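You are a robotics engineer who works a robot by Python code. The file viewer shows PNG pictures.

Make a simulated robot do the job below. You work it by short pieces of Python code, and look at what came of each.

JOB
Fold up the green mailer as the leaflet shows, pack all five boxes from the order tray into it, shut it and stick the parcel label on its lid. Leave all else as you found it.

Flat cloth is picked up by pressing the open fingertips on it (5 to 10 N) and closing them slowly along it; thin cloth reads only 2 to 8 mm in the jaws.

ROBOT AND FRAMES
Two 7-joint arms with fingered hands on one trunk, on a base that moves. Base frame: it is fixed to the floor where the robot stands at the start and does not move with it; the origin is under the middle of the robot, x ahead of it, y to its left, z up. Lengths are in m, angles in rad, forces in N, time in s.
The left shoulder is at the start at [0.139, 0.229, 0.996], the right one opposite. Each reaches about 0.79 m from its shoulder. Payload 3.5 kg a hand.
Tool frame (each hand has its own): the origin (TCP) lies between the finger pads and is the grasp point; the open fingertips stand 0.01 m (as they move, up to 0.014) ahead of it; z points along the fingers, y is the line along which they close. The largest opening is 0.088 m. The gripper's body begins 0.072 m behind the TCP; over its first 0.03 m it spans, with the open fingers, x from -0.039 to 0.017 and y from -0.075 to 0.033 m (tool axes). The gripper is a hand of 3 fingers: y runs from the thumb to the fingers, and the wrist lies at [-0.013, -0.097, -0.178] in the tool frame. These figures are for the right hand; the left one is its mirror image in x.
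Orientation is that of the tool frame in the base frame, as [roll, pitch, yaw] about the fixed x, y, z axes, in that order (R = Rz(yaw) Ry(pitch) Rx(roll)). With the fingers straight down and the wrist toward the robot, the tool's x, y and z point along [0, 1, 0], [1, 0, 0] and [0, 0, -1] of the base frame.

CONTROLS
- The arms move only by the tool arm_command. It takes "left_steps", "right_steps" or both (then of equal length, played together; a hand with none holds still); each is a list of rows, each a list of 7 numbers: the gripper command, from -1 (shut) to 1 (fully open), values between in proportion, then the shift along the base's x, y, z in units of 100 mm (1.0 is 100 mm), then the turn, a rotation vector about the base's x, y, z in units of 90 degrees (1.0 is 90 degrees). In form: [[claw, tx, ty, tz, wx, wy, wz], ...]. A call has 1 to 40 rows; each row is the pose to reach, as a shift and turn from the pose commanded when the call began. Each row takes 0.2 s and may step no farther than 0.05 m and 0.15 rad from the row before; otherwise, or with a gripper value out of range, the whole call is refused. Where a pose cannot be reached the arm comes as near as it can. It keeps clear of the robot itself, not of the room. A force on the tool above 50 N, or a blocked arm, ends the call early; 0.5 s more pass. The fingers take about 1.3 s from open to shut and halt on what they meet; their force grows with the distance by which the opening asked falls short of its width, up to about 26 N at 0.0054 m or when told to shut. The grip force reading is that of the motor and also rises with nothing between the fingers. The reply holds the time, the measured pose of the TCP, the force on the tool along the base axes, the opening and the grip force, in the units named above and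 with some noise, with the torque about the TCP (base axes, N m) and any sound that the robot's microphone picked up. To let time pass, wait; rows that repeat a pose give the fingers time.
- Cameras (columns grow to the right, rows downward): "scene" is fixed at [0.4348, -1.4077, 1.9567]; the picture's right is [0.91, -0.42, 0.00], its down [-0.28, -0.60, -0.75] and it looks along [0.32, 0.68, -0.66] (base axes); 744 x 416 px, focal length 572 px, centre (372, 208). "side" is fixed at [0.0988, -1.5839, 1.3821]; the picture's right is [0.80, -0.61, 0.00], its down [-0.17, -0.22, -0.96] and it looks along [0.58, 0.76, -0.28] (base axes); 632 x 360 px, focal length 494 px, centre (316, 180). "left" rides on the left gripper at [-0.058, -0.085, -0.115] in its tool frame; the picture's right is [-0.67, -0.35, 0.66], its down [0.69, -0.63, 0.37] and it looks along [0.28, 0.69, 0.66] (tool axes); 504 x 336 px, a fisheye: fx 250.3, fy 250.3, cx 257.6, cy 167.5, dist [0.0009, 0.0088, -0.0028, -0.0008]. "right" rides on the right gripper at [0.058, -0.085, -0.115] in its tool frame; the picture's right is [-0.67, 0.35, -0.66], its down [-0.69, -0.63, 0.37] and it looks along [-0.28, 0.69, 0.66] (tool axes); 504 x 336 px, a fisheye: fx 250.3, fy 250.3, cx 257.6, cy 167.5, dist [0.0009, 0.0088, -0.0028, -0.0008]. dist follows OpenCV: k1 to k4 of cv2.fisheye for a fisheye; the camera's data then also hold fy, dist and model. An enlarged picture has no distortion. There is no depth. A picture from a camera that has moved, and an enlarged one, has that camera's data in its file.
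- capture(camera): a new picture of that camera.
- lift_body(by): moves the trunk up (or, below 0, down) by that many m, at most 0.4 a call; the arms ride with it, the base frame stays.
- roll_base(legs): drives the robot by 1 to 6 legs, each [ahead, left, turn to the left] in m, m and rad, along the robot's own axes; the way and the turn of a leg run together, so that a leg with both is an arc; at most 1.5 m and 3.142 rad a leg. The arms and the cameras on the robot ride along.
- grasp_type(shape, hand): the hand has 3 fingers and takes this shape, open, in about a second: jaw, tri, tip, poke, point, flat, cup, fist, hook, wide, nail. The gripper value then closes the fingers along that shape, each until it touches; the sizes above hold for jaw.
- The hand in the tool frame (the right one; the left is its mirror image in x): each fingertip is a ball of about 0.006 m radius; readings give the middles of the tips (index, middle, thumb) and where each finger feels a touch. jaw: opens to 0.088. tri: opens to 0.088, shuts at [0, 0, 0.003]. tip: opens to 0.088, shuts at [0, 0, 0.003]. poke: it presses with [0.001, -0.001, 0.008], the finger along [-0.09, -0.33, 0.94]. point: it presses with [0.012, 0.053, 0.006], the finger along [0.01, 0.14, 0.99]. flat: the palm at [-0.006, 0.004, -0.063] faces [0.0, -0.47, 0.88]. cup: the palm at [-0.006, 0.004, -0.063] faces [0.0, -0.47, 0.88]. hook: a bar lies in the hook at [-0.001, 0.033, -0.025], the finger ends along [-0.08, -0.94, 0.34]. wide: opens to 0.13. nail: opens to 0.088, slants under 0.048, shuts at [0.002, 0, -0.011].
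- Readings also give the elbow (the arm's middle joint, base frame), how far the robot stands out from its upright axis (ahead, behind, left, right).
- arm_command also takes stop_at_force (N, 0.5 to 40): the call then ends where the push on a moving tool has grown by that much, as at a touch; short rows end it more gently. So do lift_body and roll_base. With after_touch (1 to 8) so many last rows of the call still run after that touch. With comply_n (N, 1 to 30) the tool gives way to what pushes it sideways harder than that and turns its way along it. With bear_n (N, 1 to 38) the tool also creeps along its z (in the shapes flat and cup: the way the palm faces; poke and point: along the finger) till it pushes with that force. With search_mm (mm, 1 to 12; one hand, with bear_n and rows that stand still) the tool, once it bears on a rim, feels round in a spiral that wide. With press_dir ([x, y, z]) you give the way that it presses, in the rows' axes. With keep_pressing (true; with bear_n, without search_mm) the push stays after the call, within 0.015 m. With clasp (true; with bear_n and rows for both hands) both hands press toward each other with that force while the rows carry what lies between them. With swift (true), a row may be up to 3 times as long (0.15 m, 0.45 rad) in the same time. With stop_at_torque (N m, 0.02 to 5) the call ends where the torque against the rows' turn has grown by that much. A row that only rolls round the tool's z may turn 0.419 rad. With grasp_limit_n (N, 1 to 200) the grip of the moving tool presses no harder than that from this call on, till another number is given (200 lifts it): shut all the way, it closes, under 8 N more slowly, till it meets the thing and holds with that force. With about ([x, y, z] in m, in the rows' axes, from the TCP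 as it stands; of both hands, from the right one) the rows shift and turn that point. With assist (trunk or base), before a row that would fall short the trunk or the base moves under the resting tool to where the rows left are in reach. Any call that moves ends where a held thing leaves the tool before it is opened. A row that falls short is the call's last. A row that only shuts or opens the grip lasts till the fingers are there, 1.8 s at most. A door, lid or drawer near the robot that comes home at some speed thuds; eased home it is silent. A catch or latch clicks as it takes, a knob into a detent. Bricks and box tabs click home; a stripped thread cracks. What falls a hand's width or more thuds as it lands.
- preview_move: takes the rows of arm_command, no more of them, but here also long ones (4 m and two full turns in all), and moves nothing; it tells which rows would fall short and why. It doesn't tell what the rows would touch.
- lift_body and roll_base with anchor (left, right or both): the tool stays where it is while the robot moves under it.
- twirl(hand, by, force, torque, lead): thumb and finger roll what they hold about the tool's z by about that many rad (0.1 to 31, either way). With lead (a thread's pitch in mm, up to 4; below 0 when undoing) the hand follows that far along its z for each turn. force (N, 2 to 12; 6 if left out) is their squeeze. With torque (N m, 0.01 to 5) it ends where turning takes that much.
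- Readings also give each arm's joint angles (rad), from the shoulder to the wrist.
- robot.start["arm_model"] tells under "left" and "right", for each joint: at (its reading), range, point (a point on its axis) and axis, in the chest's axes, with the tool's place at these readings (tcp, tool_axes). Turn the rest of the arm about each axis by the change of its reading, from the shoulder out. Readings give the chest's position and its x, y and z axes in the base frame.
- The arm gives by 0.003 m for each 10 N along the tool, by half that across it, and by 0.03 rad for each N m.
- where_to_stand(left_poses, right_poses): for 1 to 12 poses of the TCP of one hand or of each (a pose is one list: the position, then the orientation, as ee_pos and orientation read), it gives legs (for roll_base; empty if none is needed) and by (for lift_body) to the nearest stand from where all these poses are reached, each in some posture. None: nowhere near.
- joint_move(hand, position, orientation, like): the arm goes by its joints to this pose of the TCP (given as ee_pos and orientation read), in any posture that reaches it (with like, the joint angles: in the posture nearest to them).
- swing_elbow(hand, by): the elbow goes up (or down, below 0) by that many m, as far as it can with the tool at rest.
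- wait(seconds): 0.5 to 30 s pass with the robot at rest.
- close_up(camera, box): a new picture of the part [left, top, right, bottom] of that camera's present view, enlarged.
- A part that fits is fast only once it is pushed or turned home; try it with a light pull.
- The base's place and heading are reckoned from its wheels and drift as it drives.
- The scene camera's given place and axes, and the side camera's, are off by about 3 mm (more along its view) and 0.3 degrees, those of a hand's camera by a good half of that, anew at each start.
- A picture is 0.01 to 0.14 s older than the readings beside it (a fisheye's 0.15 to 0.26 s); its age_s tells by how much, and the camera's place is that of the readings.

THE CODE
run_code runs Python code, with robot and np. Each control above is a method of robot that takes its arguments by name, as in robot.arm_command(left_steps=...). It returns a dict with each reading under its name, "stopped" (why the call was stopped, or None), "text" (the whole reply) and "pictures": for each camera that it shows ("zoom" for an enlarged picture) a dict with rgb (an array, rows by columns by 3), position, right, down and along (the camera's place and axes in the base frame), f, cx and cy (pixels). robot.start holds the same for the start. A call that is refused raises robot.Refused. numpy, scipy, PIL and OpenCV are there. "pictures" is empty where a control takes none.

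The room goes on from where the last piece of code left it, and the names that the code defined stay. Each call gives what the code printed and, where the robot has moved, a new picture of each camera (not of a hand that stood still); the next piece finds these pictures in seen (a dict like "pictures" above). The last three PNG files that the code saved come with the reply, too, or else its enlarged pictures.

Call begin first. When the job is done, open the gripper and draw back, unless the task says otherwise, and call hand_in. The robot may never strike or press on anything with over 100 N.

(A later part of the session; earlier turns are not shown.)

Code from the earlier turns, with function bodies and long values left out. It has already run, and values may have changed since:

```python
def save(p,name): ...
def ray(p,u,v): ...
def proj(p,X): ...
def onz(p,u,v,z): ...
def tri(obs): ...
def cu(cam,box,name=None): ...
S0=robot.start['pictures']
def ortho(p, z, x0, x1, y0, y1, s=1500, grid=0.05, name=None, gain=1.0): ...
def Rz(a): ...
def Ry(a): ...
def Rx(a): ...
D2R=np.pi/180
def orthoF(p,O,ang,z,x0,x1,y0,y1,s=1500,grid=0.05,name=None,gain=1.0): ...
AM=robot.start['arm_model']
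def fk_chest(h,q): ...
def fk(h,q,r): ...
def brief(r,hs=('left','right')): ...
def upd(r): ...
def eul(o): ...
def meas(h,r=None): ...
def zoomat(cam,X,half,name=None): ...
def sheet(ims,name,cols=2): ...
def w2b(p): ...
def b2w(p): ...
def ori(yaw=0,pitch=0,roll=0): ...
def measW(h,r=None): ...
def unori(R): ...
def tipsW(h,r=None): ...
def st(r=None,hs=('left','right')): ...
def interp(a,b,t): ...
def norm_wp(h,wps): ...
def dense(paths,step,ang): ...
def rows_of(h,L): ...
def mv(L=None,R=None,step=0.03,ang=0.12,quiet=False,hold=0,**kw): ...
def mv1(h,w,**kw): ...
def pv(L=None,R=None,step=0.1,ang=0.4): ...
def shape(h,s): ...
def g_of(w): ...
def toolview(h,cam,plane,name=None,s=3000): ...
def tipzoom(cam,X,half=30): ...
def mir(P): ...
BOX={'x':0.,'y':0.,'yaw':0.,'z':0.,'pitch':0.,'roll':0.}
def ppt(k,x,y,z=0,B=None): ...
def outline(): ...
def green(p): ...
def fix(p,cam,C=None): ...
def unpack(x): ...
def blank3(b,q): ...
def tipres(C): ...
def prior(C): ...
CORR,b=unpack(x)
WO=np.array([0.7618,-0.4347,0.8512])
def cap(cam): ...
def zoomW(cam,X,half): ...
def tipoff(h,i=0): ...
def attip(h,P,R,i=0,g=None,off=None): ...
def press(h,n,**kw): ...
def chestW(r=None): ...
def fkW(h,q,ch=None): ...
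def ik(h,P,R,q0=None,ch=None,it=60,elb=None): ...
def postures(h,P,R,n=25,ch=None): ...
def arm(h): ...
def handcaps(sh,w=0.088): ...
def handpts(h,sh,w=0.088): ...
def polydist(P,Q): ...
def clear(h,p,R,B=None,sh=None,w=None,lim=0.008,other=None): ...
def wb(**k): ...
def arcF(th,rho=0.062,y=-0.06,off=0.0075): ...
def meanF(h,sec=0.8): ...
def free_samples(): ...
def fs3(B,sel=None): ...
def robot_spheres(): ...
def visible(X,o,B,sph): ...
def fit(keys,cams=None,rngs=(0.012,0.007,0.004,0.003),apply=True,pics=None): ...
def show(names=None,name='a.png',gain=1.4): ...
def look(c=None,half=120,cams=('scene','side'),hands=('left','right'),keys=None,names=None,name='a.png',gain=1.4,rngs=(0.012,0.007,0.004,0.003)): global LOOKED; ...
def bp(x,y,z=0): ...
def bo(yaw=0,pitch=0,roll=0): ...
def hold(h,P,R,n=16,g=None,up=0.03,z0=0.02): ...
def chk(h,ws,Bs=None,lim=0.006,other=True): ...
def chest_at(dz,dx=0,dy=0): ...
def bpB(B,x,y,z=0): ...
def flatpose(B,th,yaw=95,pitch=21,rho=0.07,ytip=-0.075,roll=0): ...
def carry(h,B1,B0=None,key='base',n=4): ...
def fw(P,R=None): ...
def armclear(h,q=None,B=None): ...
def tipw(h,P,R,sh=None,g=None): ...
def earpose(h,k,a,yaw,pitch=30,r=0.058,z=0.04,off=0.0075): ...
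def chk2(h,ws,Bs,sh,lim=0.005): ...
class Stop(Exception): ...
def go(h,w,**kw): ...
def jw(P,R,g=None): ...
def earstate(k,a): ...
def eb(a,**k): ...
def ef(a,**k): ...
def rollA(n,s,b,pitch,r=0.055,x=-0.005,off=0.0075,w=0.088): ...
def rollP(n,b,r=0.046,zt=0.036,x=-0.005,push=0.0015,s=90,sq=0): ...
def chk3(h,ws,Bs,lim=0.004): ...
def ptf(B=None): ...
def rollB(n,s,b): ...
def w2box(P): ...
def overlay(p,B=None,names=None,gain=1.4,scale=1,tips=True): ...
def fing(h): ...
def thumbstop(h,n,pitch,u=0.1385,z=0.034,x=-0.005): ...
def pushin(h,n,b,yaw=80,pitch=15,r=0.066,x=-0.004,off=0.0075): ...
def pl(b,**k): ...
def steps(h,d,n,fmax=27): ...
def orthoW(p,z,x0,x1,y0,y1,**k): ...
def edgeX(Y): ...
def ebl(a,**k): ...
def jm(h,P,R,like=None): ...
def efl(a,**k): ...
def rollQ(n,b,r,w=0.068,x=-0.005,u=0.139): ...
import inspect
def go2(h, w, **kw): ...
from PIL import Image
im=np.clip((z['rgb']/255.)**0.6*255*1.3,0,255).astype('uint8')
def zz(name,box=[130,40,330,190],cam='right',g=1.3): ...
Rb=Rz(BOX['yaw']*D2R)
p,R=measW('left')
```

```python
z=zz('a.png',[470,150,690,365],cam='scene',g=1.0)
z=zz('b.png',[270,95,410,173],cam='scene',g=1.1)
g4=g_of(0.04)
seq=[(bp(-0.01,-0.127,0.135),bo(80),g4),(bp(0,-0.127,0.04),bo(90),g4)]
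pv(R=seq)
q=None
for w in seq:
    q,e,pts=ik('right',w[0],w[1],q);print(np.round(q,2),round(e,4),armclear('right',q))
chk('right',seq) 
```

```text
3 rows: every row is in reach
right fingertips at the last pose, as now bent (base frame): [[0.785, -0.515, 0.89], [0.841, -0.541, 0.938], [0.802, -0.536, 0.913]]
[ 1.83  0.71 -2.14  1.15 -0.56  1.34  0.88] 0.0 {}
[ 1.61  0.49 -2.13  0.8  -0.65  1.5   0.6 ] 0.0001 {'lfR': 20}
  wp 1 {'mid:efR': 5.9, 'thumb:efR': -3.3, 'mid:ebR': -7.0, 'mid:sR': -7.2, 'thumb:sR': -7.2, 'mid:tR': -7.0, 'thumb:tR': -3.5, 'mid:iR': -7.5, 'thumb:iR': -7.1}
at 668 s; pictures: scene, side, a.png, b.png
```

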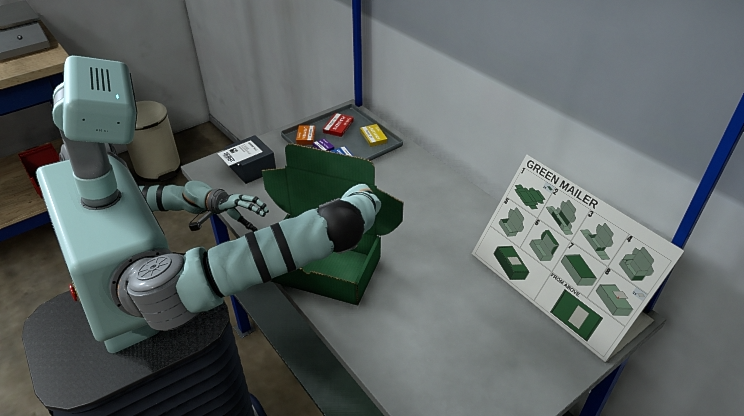

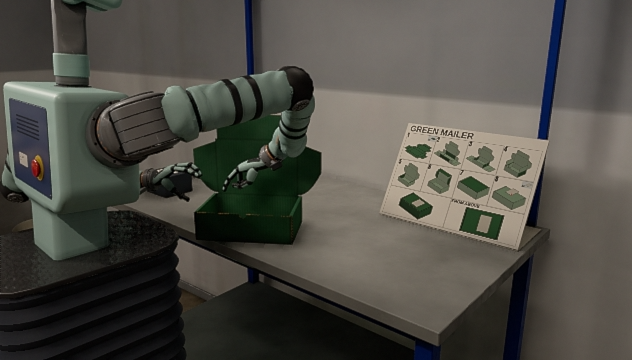

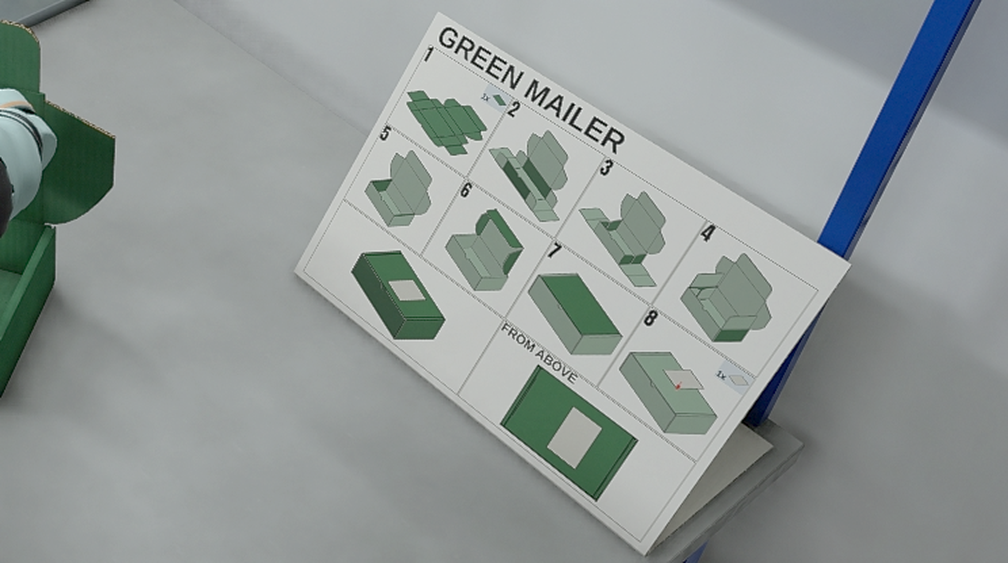

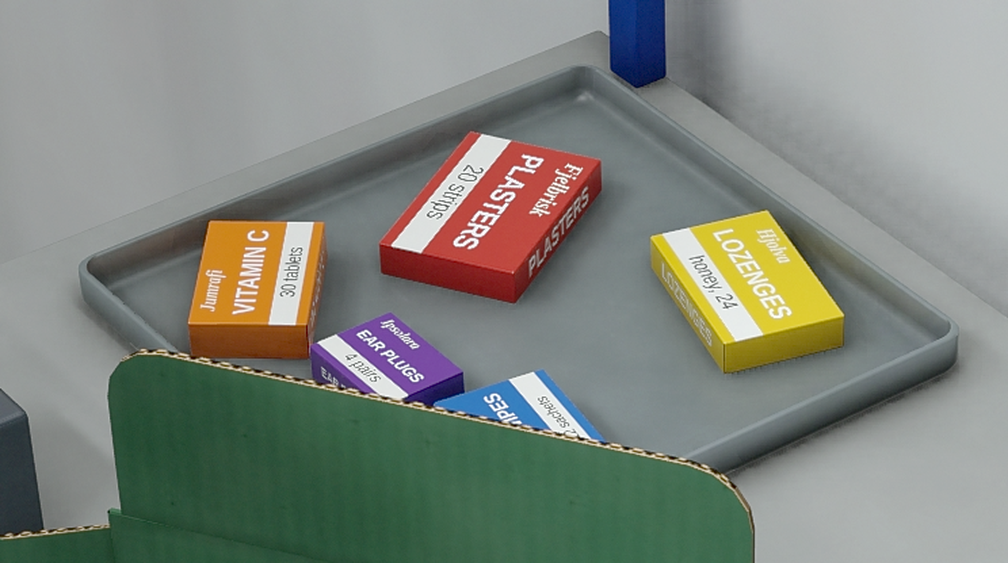

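```python
p,R=measW('right')
go('right',[(bp(-0.05,-0.03,0.15),bo(45,5),None)],step=0.02,quiet=True)
shape('right','jaw')
seq=[(bp(-0.0837,-0.04,0.135),bo(0,0),g4),(bp(-0.0837,-0.04,0.048),bo(0),g4)]
r=pv(R=seq);chk('right',seq)
if 'every row' in r['text']:
    go('right',seq[:1],step=0.02,quiet=True)
    go('right',seq[1:],step=0.012,stop_at_force=5)
    look(keys='x y yaw')
```

```text
3 rows: every row is in reach
right fingertips at the last pose, as now bent (base frame): [[0.741, -0.504, 0.898], [0.752, -0.513, 0.897], [0.674, -0.577, 0.9]]
t=676.4 stop=None
 r p=[-0.0677 -0.0986  0.0478] o=[36.9 -0.3  0.4] F=[ 0.4  0.1 -0.3] w=0.0408 g=0.0 tip0=[-0.0495 -0.0781  0.0452]
  > right joints allow a turn about the tool's z of: [1.047, -5.585]
fit {'x': '-24.8(0.2)', 'y': '-17.9(0.2)', 'yaw': '36.9(0.1)'} n 743 med 0.5
at 676 s; pictures: scene, right, side, a.png
```

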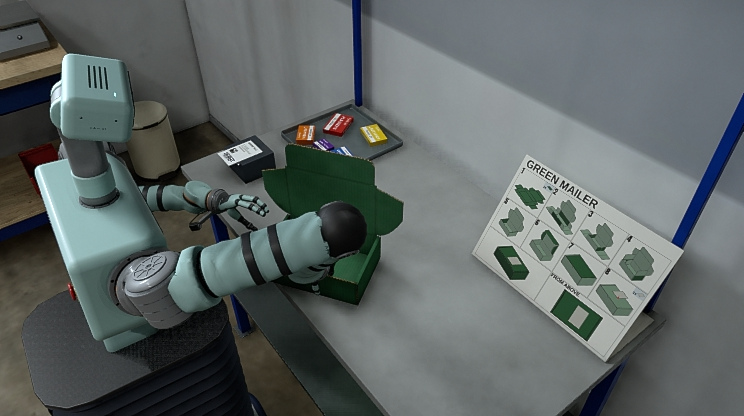

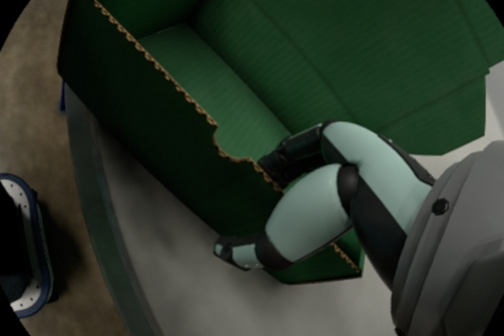

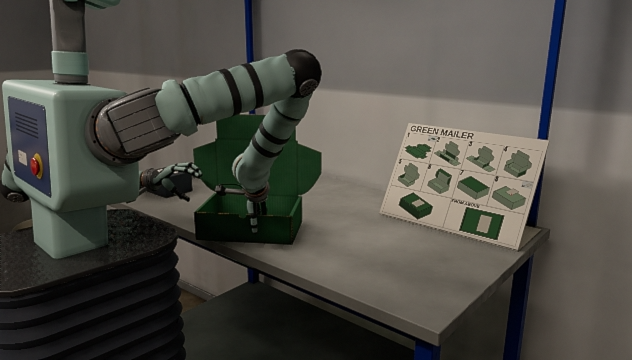

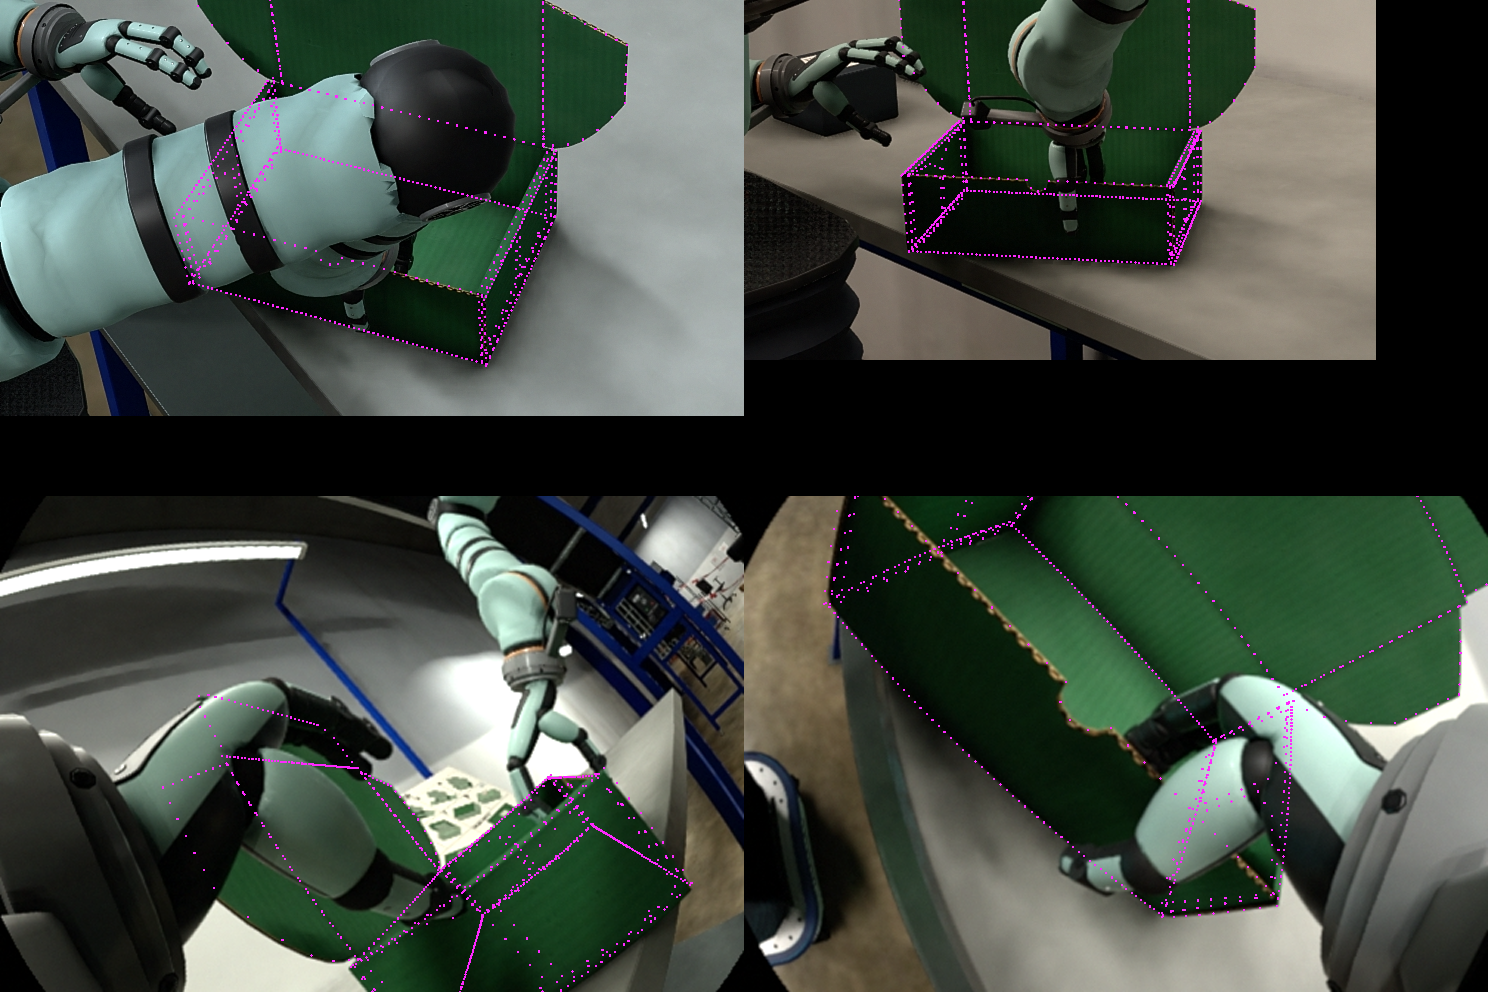

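```python
L=[([-0.14,0.16,0.18],ori(-55,55),None),([-0.10,0.29,0.22],ori(-30,40),None)]
r=pv(L=L)
if 'every row' in r['text']:
    go('left',L,step=0.02,stop_at_force=None) if False else go('left',L,step=0.02)
    go('right',[(None,None,-1)],hold=2,grasp_limit_n=20)
    B1=wb(x=-0.005,y=0.0,yaw=-3)
    ws=carry('right',B1,n=6)
    r=pv(R=ws)
    if 'every row' in r['text']:
        go('right',ws,step=0.008,ang=0.05,stop_at_force=8)
        BOX.update(x=-0.005,y=0,yaw=1)
        look(keys='x y yaw',rngs=(0.025,0.015,0.008,0.004,0.003))
```

```text
3 rows: every row is in reach
left fingertips at the last pose, as now bent (base frame): [[0.648, -0.179, 1.094], [0.652, -0.166, 1.094], [0.592, -0.151, 1.043]]
t=679.1 stop=None
 l p=[-0.1002  0.2901  0.2194] o=[-30.2  40.    0.1] F=[-0.4 -0.2 -0.7] w=0.0683 g=0.0 tip0=[-0.0738  0.2688  0.2414]
  > left joints allow a turn about the tool's z of: [3.665, -0.175]
t=681.9 stop=None
 r p=[-0.0679 -0.0983  0.0481] o=[36.9 -0.1  0.3] F=[-0.1  0.4  0.3] w=0.0000 g=20.4 tip0=[-0.0685 -0.0912  0.0451]
  > left_mean force: [0.03, 0.02, -0.03]
  > right_mean force: [0.18, 0.21, 0.24]
  > right_touch: [[0.0064, -0.0002, 0.0039], [-0.0074, 0.0002, 0.0034], [0.0009, -0.0025, 0.0017]]
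  > right joints allow a turn about the tool's z of: [1.047, -5.585]
6 rows: every row is in reach
right fingertips at the last pose, as now bent (base frame): [[0.681, -0.475, 0.896], [0.682, -0.489, 0.896], [0.671, -0.481, 0.897]]
t=685.9 stop=None
 r p=[-0.0905 -0.0331  0.0456] o=[-2.7 -0.1  0. ] F=[-0.1  0.   0. ] w=0.0000 g=19.9 tip0=[-0.0886 -0.0283  0.0432]
  > right_touch: [[0.0051, -0.0016, 0.0024], [-0.0121, 0.0001, 0.0025], [0.0008, -0.0039, 0.0019]]
  > right joints allow a turn about the tool's z of: [0.175, -4.538]
fit {'x': '-10.7(0.2)', 'y': '4.9(0.2)', 'yaw': '0.5(0.1)'} n 920 med 0.93
at 686 s; pictures: scene, right, left, side, a.png
```

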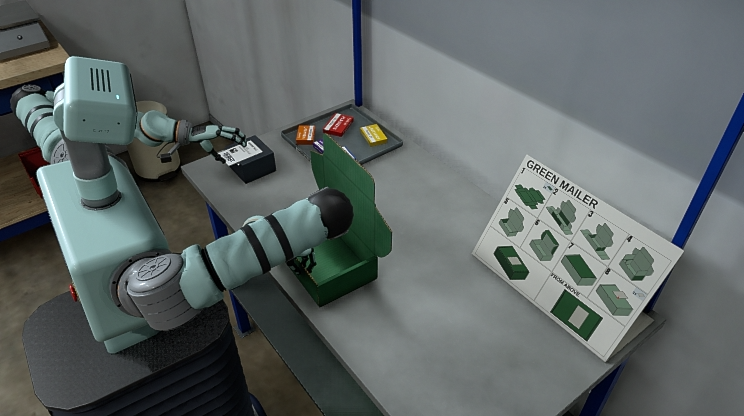

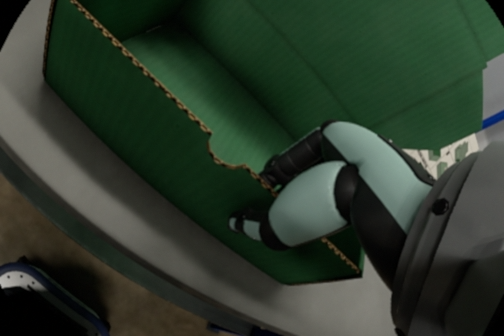

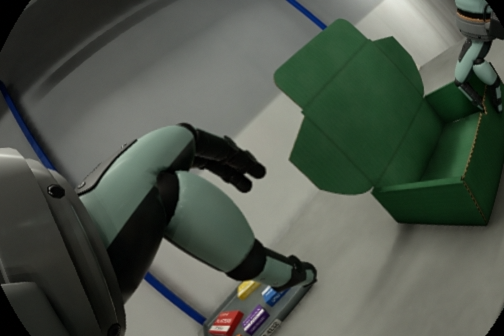

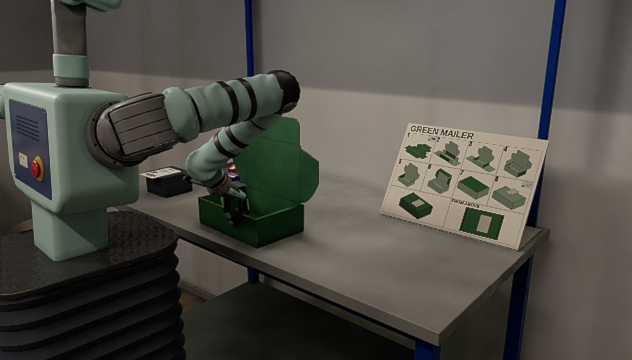

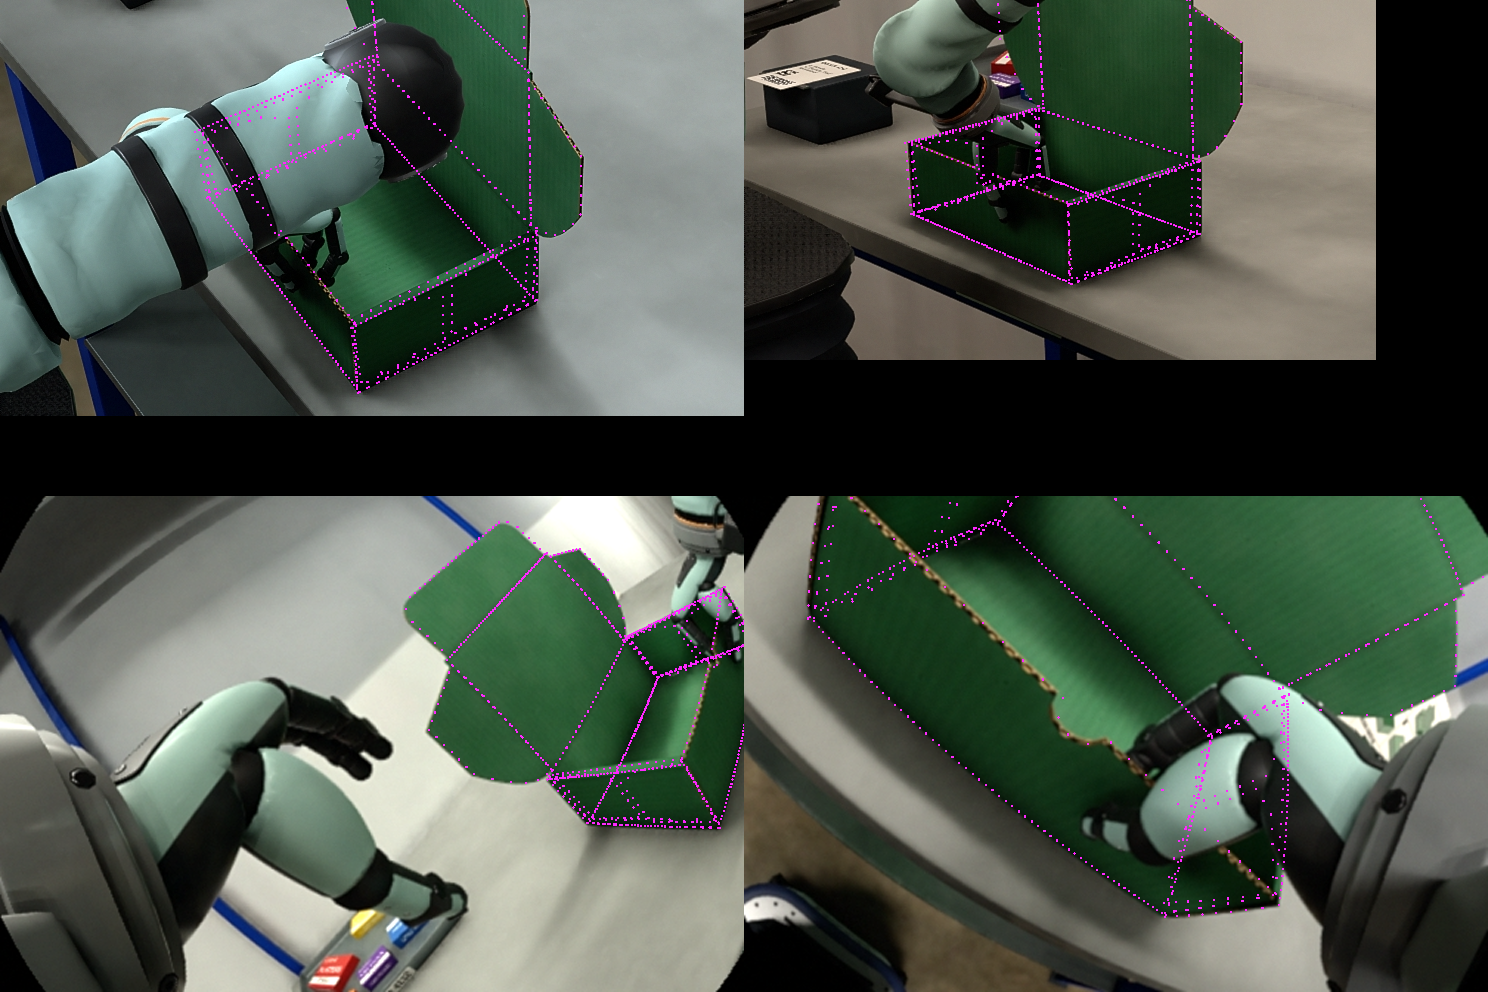

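```python
go('right',[(None,None,g4)],hold=2,quiet=True)
p,R=measW('right')
go('right',[(p+[0,0,0.10],R,None)],step=0.015,quiet=True)
Rr=[([-0.09,-0.15,0.19],ori(15,10),None),([-0.10,-0.30,0.17],ori(20,30),None)]
r=pv(R=Rr)
go('right',Rr,step=0.025)
look(keys='x y yaw sL sR front back lid tuck lfL lfR',rngs=(0.008,0.005,0.003));print(BOX)
z=zoomW('left',bp(0,-0.12,0.01),45);im=np.clip((z['rgb']/255.)**0.6*255*1.2,0,255).astype('uint8');Image.fromarray(im).resize((900,900*im.shape[0]//im.shape[1])).save('b.png')
arm('left');arm('right')
```

```text
4 rows: right hand would fall short: row 2, 3, 4 (row 2: joint 3, 4 at its end (1 is at the shoulder); short by 0.039 m and 0.105 rad; another posture of the arm reaches the last pose; with assist the robot looks for a place from which the rows are in reach)
right fingertips at the last pose, as now bent (base frame): [[0.725, -0.73, 1.031], [0.731, -0.742, 1.031], [0.686, -0.756, 1.006]]
t=691.8 stop=None
 r p=[-0.089  -0.1131  0.1764] o=[9.5 7.  0.5] F=[0.7 0.6 0.4] w=0.0397 g=0.0 tip0=[-0.0639 -0.1042  0.1766]
  > right hand out of reach, approached as far as the arm can: row 4 (row 4: joint 3, 4 at its end (1 is at the shoulder); short by 0.014 m and 0.035 rad)
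  > right joints allow a turn about the tool's z of: [0.349, -6.109]
Traceback (most recent call last):
  File "code101", line 6, in <module>
    go('right',Rr,step=0.025)
    ~~^^^^^^^^^^^^^^^^^^^^^^^
  File "code45", line 7, in go
    raise Stop(r['stopped'] or 'reach')
Stop: reach
at 692 s; pictures: scene, right, side
```

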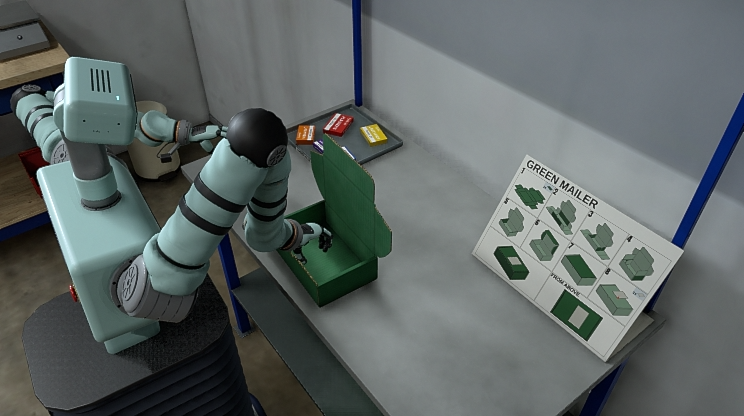

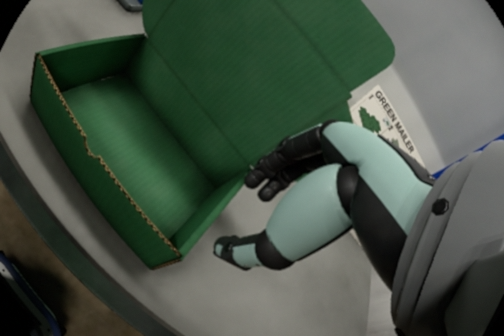

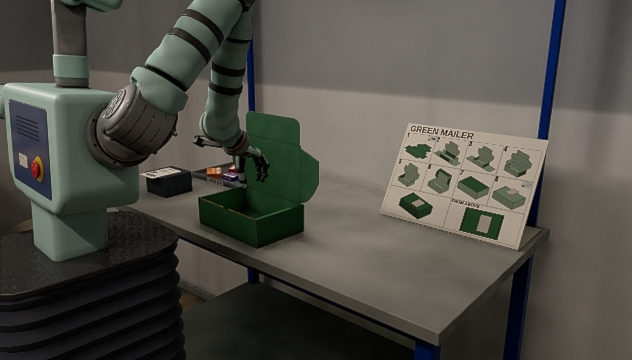

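```python
look(keys='x y yaw sL sR front back lid tuck lfL lfR',rngs=(0.008,0.005,0.003));print(BOX)
z=zoomW('left',bp(0,-0.12,0.01),45);im=np.clip((z['rgb']/255.)**0.6*255*1.2,0,255).astype('uint8');Image.fromarray(im).resize((900,900*im.shape[0]//im.shape[1])).save('b.png')
arm('left');arm('right')
print(AM['right']['range'])
for m,q,e in postures('right',np.array([-0.10,-0.36,0.22]),ori(10,50))[:8]: print(round(m,2),np.round(q,2),np.round(e,3))
p=fix(S0['scene'],'scene')
for n,uv in dict(bin_front=(160,178),bin_right=(180,165),bin_left=(135,175),wallcorner=(212,118),leg=(243,330)).items(): print(n,b2w(onz(p,uv,0.0)))
for n,uv in dict(tableNL=(181,167),tableFL=(357,98)).items(): print(n,b2w(onz(p,uv,WO[2])))
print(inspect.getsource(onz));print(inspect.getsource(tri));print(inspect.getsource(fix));print(CORR)
```

```text
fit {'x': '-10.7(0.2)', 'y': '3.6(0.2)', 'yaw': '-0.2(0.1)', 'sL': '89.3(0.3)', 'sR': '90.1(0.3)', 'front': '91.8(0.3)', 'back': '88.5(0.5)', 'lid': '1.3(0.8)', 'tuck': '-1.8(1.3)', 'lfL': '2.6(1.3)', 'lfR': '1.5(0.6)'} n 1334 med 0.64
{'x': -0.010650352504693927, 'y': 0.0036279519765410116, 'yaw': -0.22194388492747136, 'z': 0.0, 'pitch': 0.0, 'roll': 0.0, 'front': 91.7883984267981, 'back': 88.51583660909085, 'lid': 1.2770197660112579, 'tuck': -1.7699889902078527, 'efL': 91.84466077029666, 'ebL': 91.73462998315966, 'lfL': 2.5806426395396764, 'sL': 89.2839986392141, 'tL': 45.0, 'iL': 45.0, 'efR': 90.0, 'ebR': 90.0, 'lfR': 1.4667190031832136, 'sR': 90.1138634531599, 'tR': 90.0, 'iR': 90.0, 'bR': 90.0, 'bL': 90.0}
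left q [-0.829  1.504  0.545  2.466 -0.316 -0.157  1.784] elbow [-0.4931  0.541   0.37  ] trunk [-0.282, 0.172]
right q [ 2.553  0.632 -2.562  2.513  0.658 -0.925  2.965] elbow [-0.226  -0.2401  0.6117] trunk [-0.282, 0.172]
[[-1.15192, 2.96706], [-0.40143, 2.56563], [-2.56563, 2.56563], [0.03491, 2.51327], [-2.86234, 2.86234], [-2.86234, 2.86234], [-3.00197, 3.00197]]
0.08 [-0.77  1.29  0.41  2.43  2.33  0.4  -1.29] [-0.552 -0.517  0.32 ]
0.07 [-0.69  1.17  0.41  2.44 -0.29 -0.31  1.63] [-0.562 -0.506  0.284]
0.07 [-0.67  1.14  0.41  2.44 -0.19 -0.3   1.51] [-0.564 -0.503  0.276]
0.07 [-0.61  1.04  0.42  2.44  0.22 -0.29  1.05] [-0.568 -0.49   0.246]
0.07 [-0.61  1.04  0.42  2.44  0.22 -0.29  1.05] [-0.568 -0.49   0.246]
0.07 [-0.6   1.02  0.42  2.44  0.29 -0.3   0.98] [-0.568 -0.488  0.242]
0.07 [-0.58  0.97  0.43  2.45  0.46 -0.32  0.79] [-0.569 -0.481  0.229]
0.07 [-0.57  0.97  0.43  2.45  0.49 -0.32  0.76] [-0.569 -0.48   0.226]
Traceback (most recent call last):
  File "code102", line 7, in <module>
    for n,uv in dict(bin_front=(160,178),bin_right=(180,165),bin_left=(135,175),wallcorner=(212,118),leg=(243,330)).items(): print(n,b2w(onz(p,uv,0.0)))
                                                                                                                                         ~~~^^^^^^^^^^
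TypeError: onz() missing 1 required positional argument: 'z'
at 692 s; pictures: a.png, b.png
```

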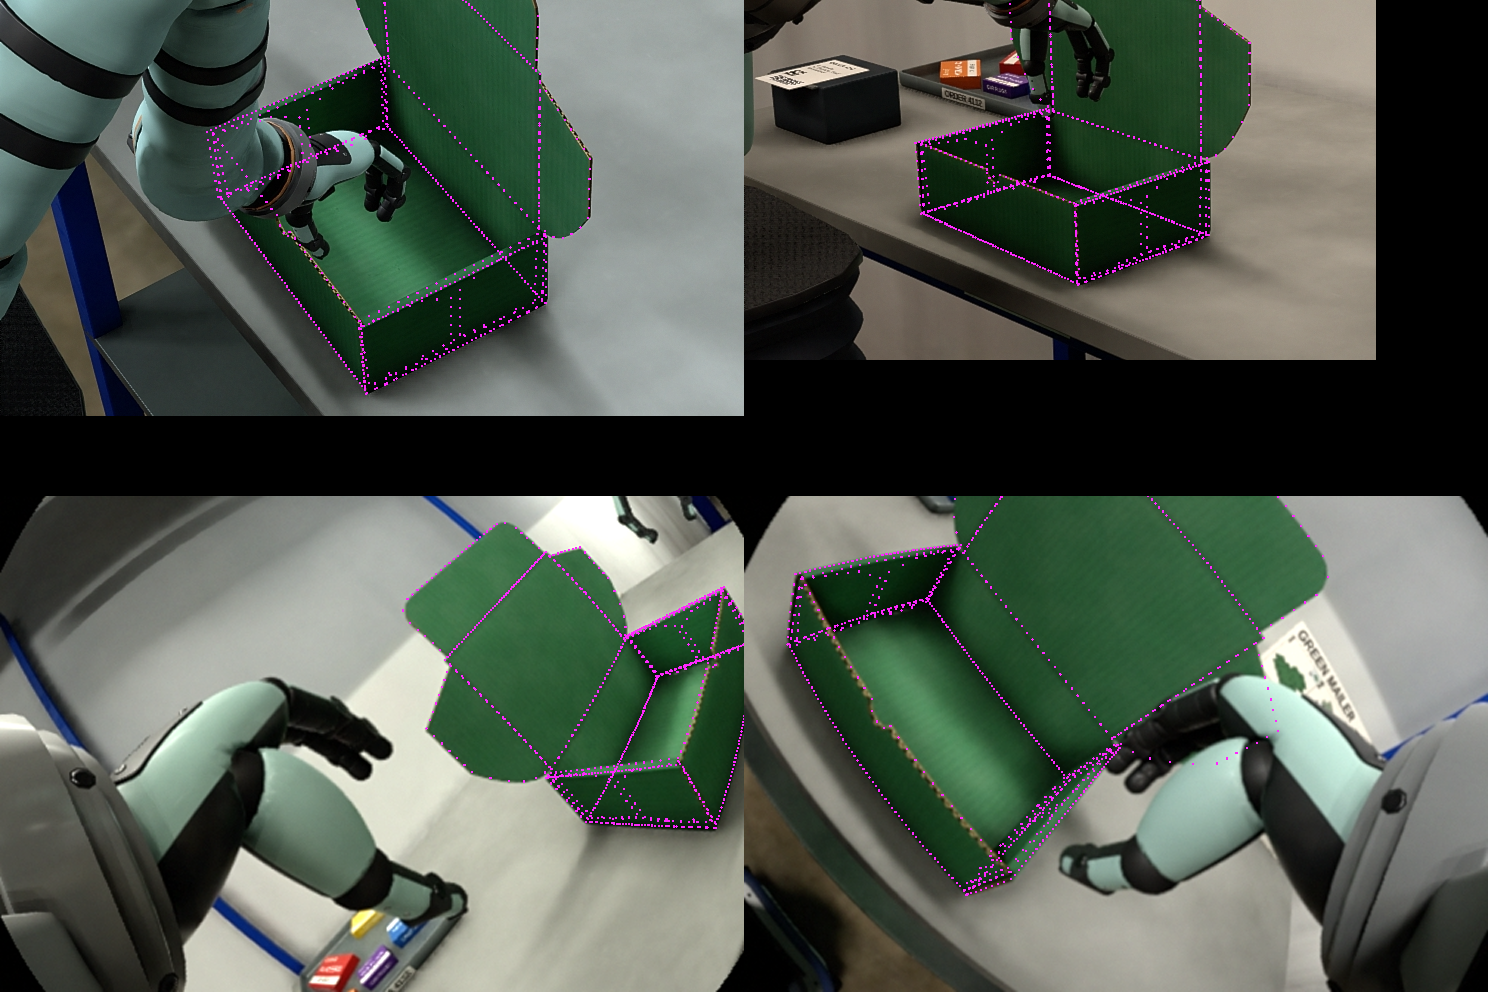

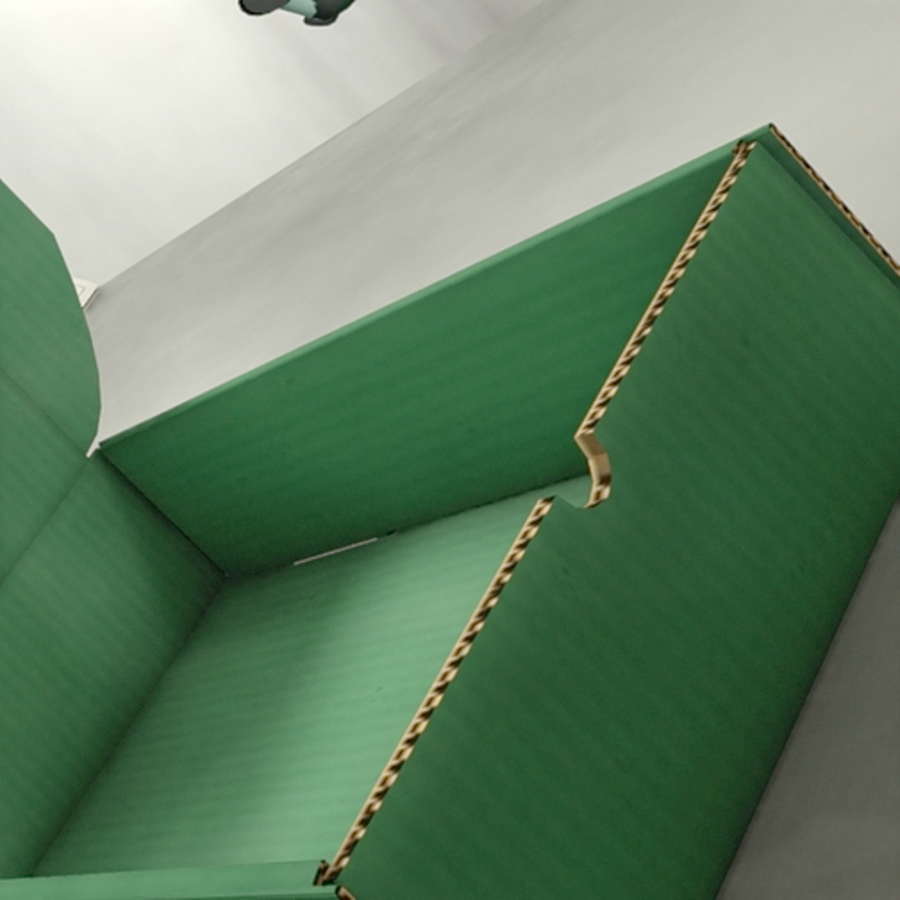

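```python
print(CORR)
p=fix(S0['scene'],'scene')
for n,uv in dict(bin_front=(160,178),bin_right=(180,165),bin_left=(135,175),wallcorner=(212,118),leg=(243,330)).items(): print(n,b2w(onz(p,*uv,0.0)))
for n,uv in dict(tableNL=(181,167),tableFL=(357,98)).items(): print(n,b2w(onz(p,*uv,WO[2])))
zs=fix(cu('scene',[275,97,409,172]),'scene')
Image.fromarray(zs['rgb']).resize((1488,832),Image.LANCZOS).save('a.png')
zd=fix(cu('side',[190,150,270,195]),'side')
Image.fromarray(zd['rgb']).resize((1264,720),Image.LANCZOS).save('b.png');print(zs['rgb'].shape,zd['rgb'].shape)
```

```text
{'scene': array([ 0.0014,  0.0111, -0.0088, -0.0004, -0.0016, -0.0057]), 'side': array([ 0.003 ,  0.0079, -0.0078, -0.0001, -0.0031, -0.0011]), 'left': array([ 0.0007, -0.003 ,  0.0007,  0.0015, -0.0003, -0.0008]), 'right': array([ 0.0005,  0.0005, -0.0021,  0.0045, -0.0001,  0.0017])}
bin_front [-0.0798  1.7602 -0.8512]
bin_right [ 0.052   1.8125 -0.8512]
bin_left [-0.1856  1.8637 -0.8512]
wallcorner [ 0.3872  2.1708 -0.8512]
leg [-0.1233  0.5701 -0.8512]
tableNL [-0.1779  0.6076  0.    ]
tableFL [0.5105 0.6483 0.    ]
(416, 744, 3) (360, 632, 3)
at 692 s; pictures: a.png, b.png
```

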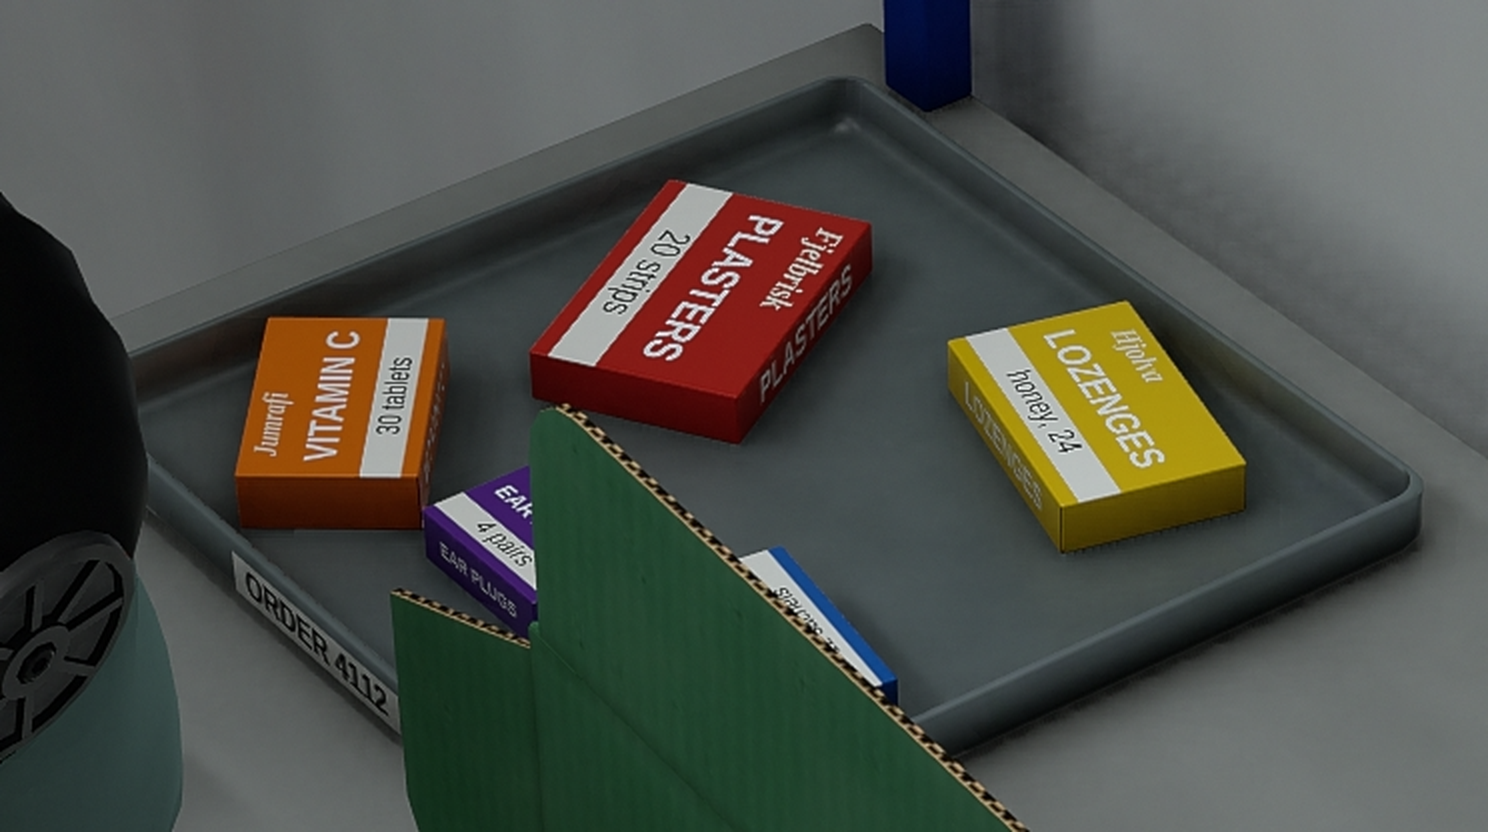

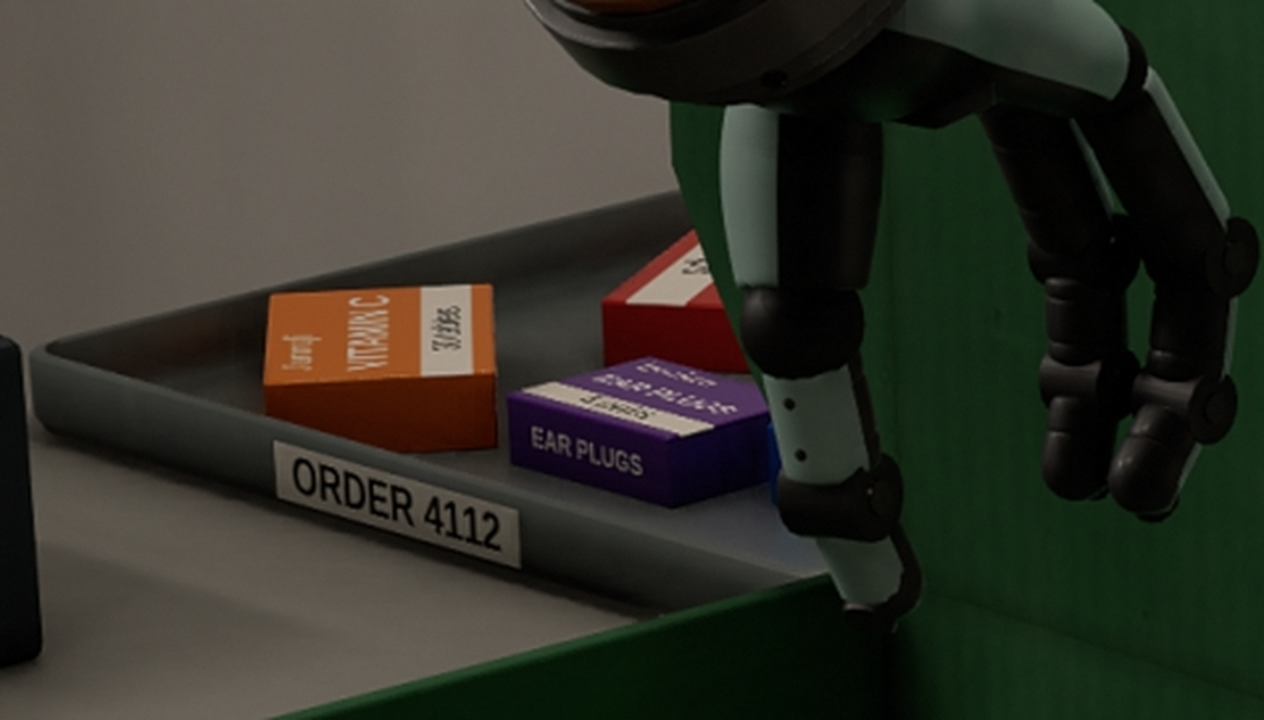

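```python
r=upd(robot.swing_elbow(hand='right',by=-0.2));st(r,['right']);arm('right')
Rr=[([-0.06,-0.22,0.19],ori(10,10),None),([-0.03,-0.36,0.17],ori(5,30),None)]
r=pv(R=Rr)
if 'every row' in r['text']:
    go('right',Rr,step=0.025);arm('right')
```

```text
t=692.3 stop=None
 r p=[-0.0892 -0.1127  0.1765] o=[9.5 7.  0.5] F=[-0.1 -0.7 -0.6] w=0.0397 g=0.1 tip0=[-0.0642 -0.1037  0.1767]
  > right hand out of reach, approached as far as the arm can: row 1
right q [ 2.553  0.63  -2.562  2.513  0.658 -0.925  2.965] elbow [-0.226  -0.2401  0.6117] trunk [-0.282, 0.172]
4 rows: right hand would fall short: row 1, 2 (row 1: joint 3, 4 at its end (1 is at the shoulder); short by 0.047 m and 0.035 rad; another posture of the arm reaches the last pose; with assist the robot looks for a place from which the rows are in reach)
right fingertips at the last pose, as now bent (base frame): [[0.808, -0.785, 1.032], [0.811, -0.799, 1.032], [0.764, -0.801, 1.006]]
at 692 s; pictures: scene, side
```

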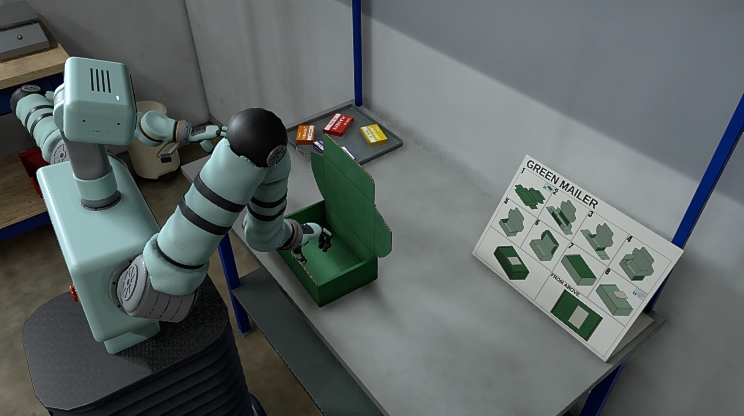

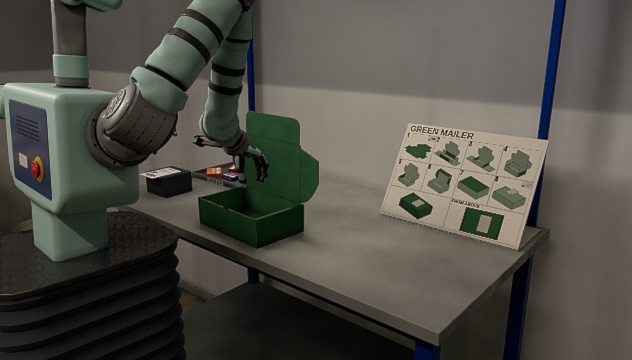

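```python
Rr=[([-0.075,-0.125,0.17],ori(50,0),None),([-0.03,-0.22,0.16],ori(75,0),None),([0.0,-0.33,0.16],ori(70,0),None)]
r=pv(R=Rr)
q=None
for w in Rr:
    q,e,pts=ik('right',np.array(w[0]),w[1],q);print(np.round(q,2),round(e,4),armclear('right',q))
if 'every row' in r['text']:
    go('right',Rr,step=0.025);arm('right')
    r=upd(robot.swing_elbow(hand='right',by=-0.2));st(r,['right']);arm('right')
```

```text
6 rows: right hand would fall short: row 3 (row 3: joint 3 at its end (1 is at the shoulder); short by 0.032 m and 0.122 rad; another posture of the arm reaches the last pose; with assist the robot looks for a place from which the rows are in reach)
right fingertips at the last pose, as now bent (base frame): [[0.811, -0.735, 1.008], [0.825, -0.738, 1.008], [0.806, -0.788, 1.009]]
[ 2.37  1.01 -2.54  2.27  0.42 -0.18  1.79] 0.0001 {}
[ 2.17  1.21 -2.5   1.88 -0.28  0.58  1.49] 0.0 {}
[ 2.07  1.34 -2.51  1.6  -0.36  0.86  1.3 ] 0.0 {}
at 692 s; pictures: scene, side
```

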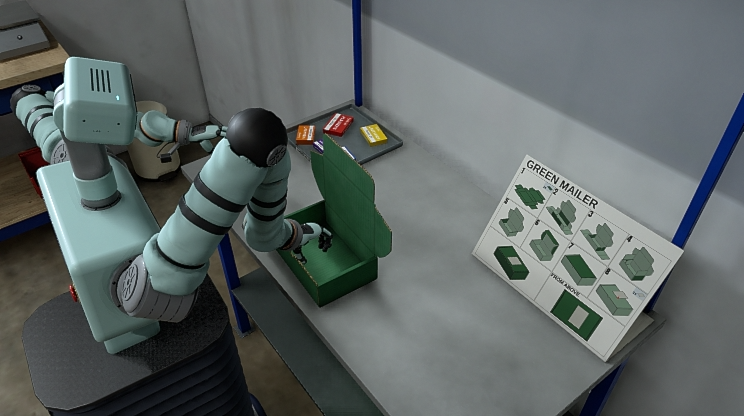

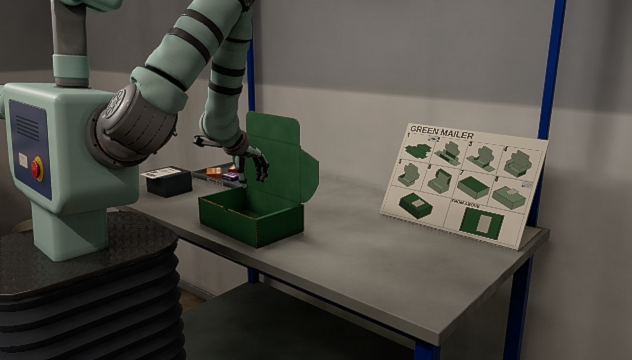

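```python
go('right',Rr[:1],step=0.025,quiet=True);arm('right')
r=upd(robot.swing_elbow(hand='right',by=-0.25));st(r,['right']);arm('right')
r=pv(R=Rr[1:])
if 'every row' in r['text']:
    go('right',Rr[1:],step=0.025);arm('right')
    r=upd(robot.swing_elbow(hand='right',by=-0.12));st(r,['right']);arm('right')
```

```text
right q [ 2.4    0.99  -2.56   2.292  0.283 -0.188  1.951] elbow [-0.2286 -0.3551  0.5801] trunk [-0.282, 0.172]
t=696.1 stop=None
 r p=[-0.077  -0.1243  0.1706] o=[49.9 -0.1 -0.1] F=[0.2 0.3 0. ] w=0.0397 g=0.1 tip0=[-0.0638 -0.1014  0.1675]
  > right hand out of reach, approached as far as the arm can: row 1
right q [ 1.225  1.264 -1.121  2.311  1.518 -1.094  0.836] elbow [-0.2356 -0.4748  0.3674] trunk [-0.282, 0.172]
4 rows: every row is in reach
right fingertips at the last pose, as now bent (base frame): [[0.813, -0.735, 1.008], [0.827, -0.738, 1.008], [0.808, -0.788, 1.009]]
t=699.5 stop=None
 r p=[ 0.0019 -0.3291  0.1601] o=[70.1  0.1  0.1] F=[ 0.4 -0.4  0. ] w=0.0397 g=0.0 tip0=[ 0.0063 -0.303   0.1571]
  > right joints allow a turn about the tool's z of: [2.443, -0.873]
right q [ 0.979  1.445 -0.935  1.632  2.466 -1.255 -0.641] elbow [-0.2934 -0.5091  0.3665] trunk [-0.282, 0.172]
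t=700.8 stop=None
 r p=[ 0.0021 -0.3295  0.1597] o=[70.   0.2  0.1] F=[ 0.3 -0.1  0. ] w=0.0397 g=0.1 tip0=[ 0.0066 -0.3035  0.1568]
right q [ 0.614  1.063 -0.171  1.613  2.232 -1.831 -0.26 ] elbow [-0.2881 -0.4814  0.2463] trunk [-0.282, 0.172]
at 701 s; pictures: scene, right, side
```

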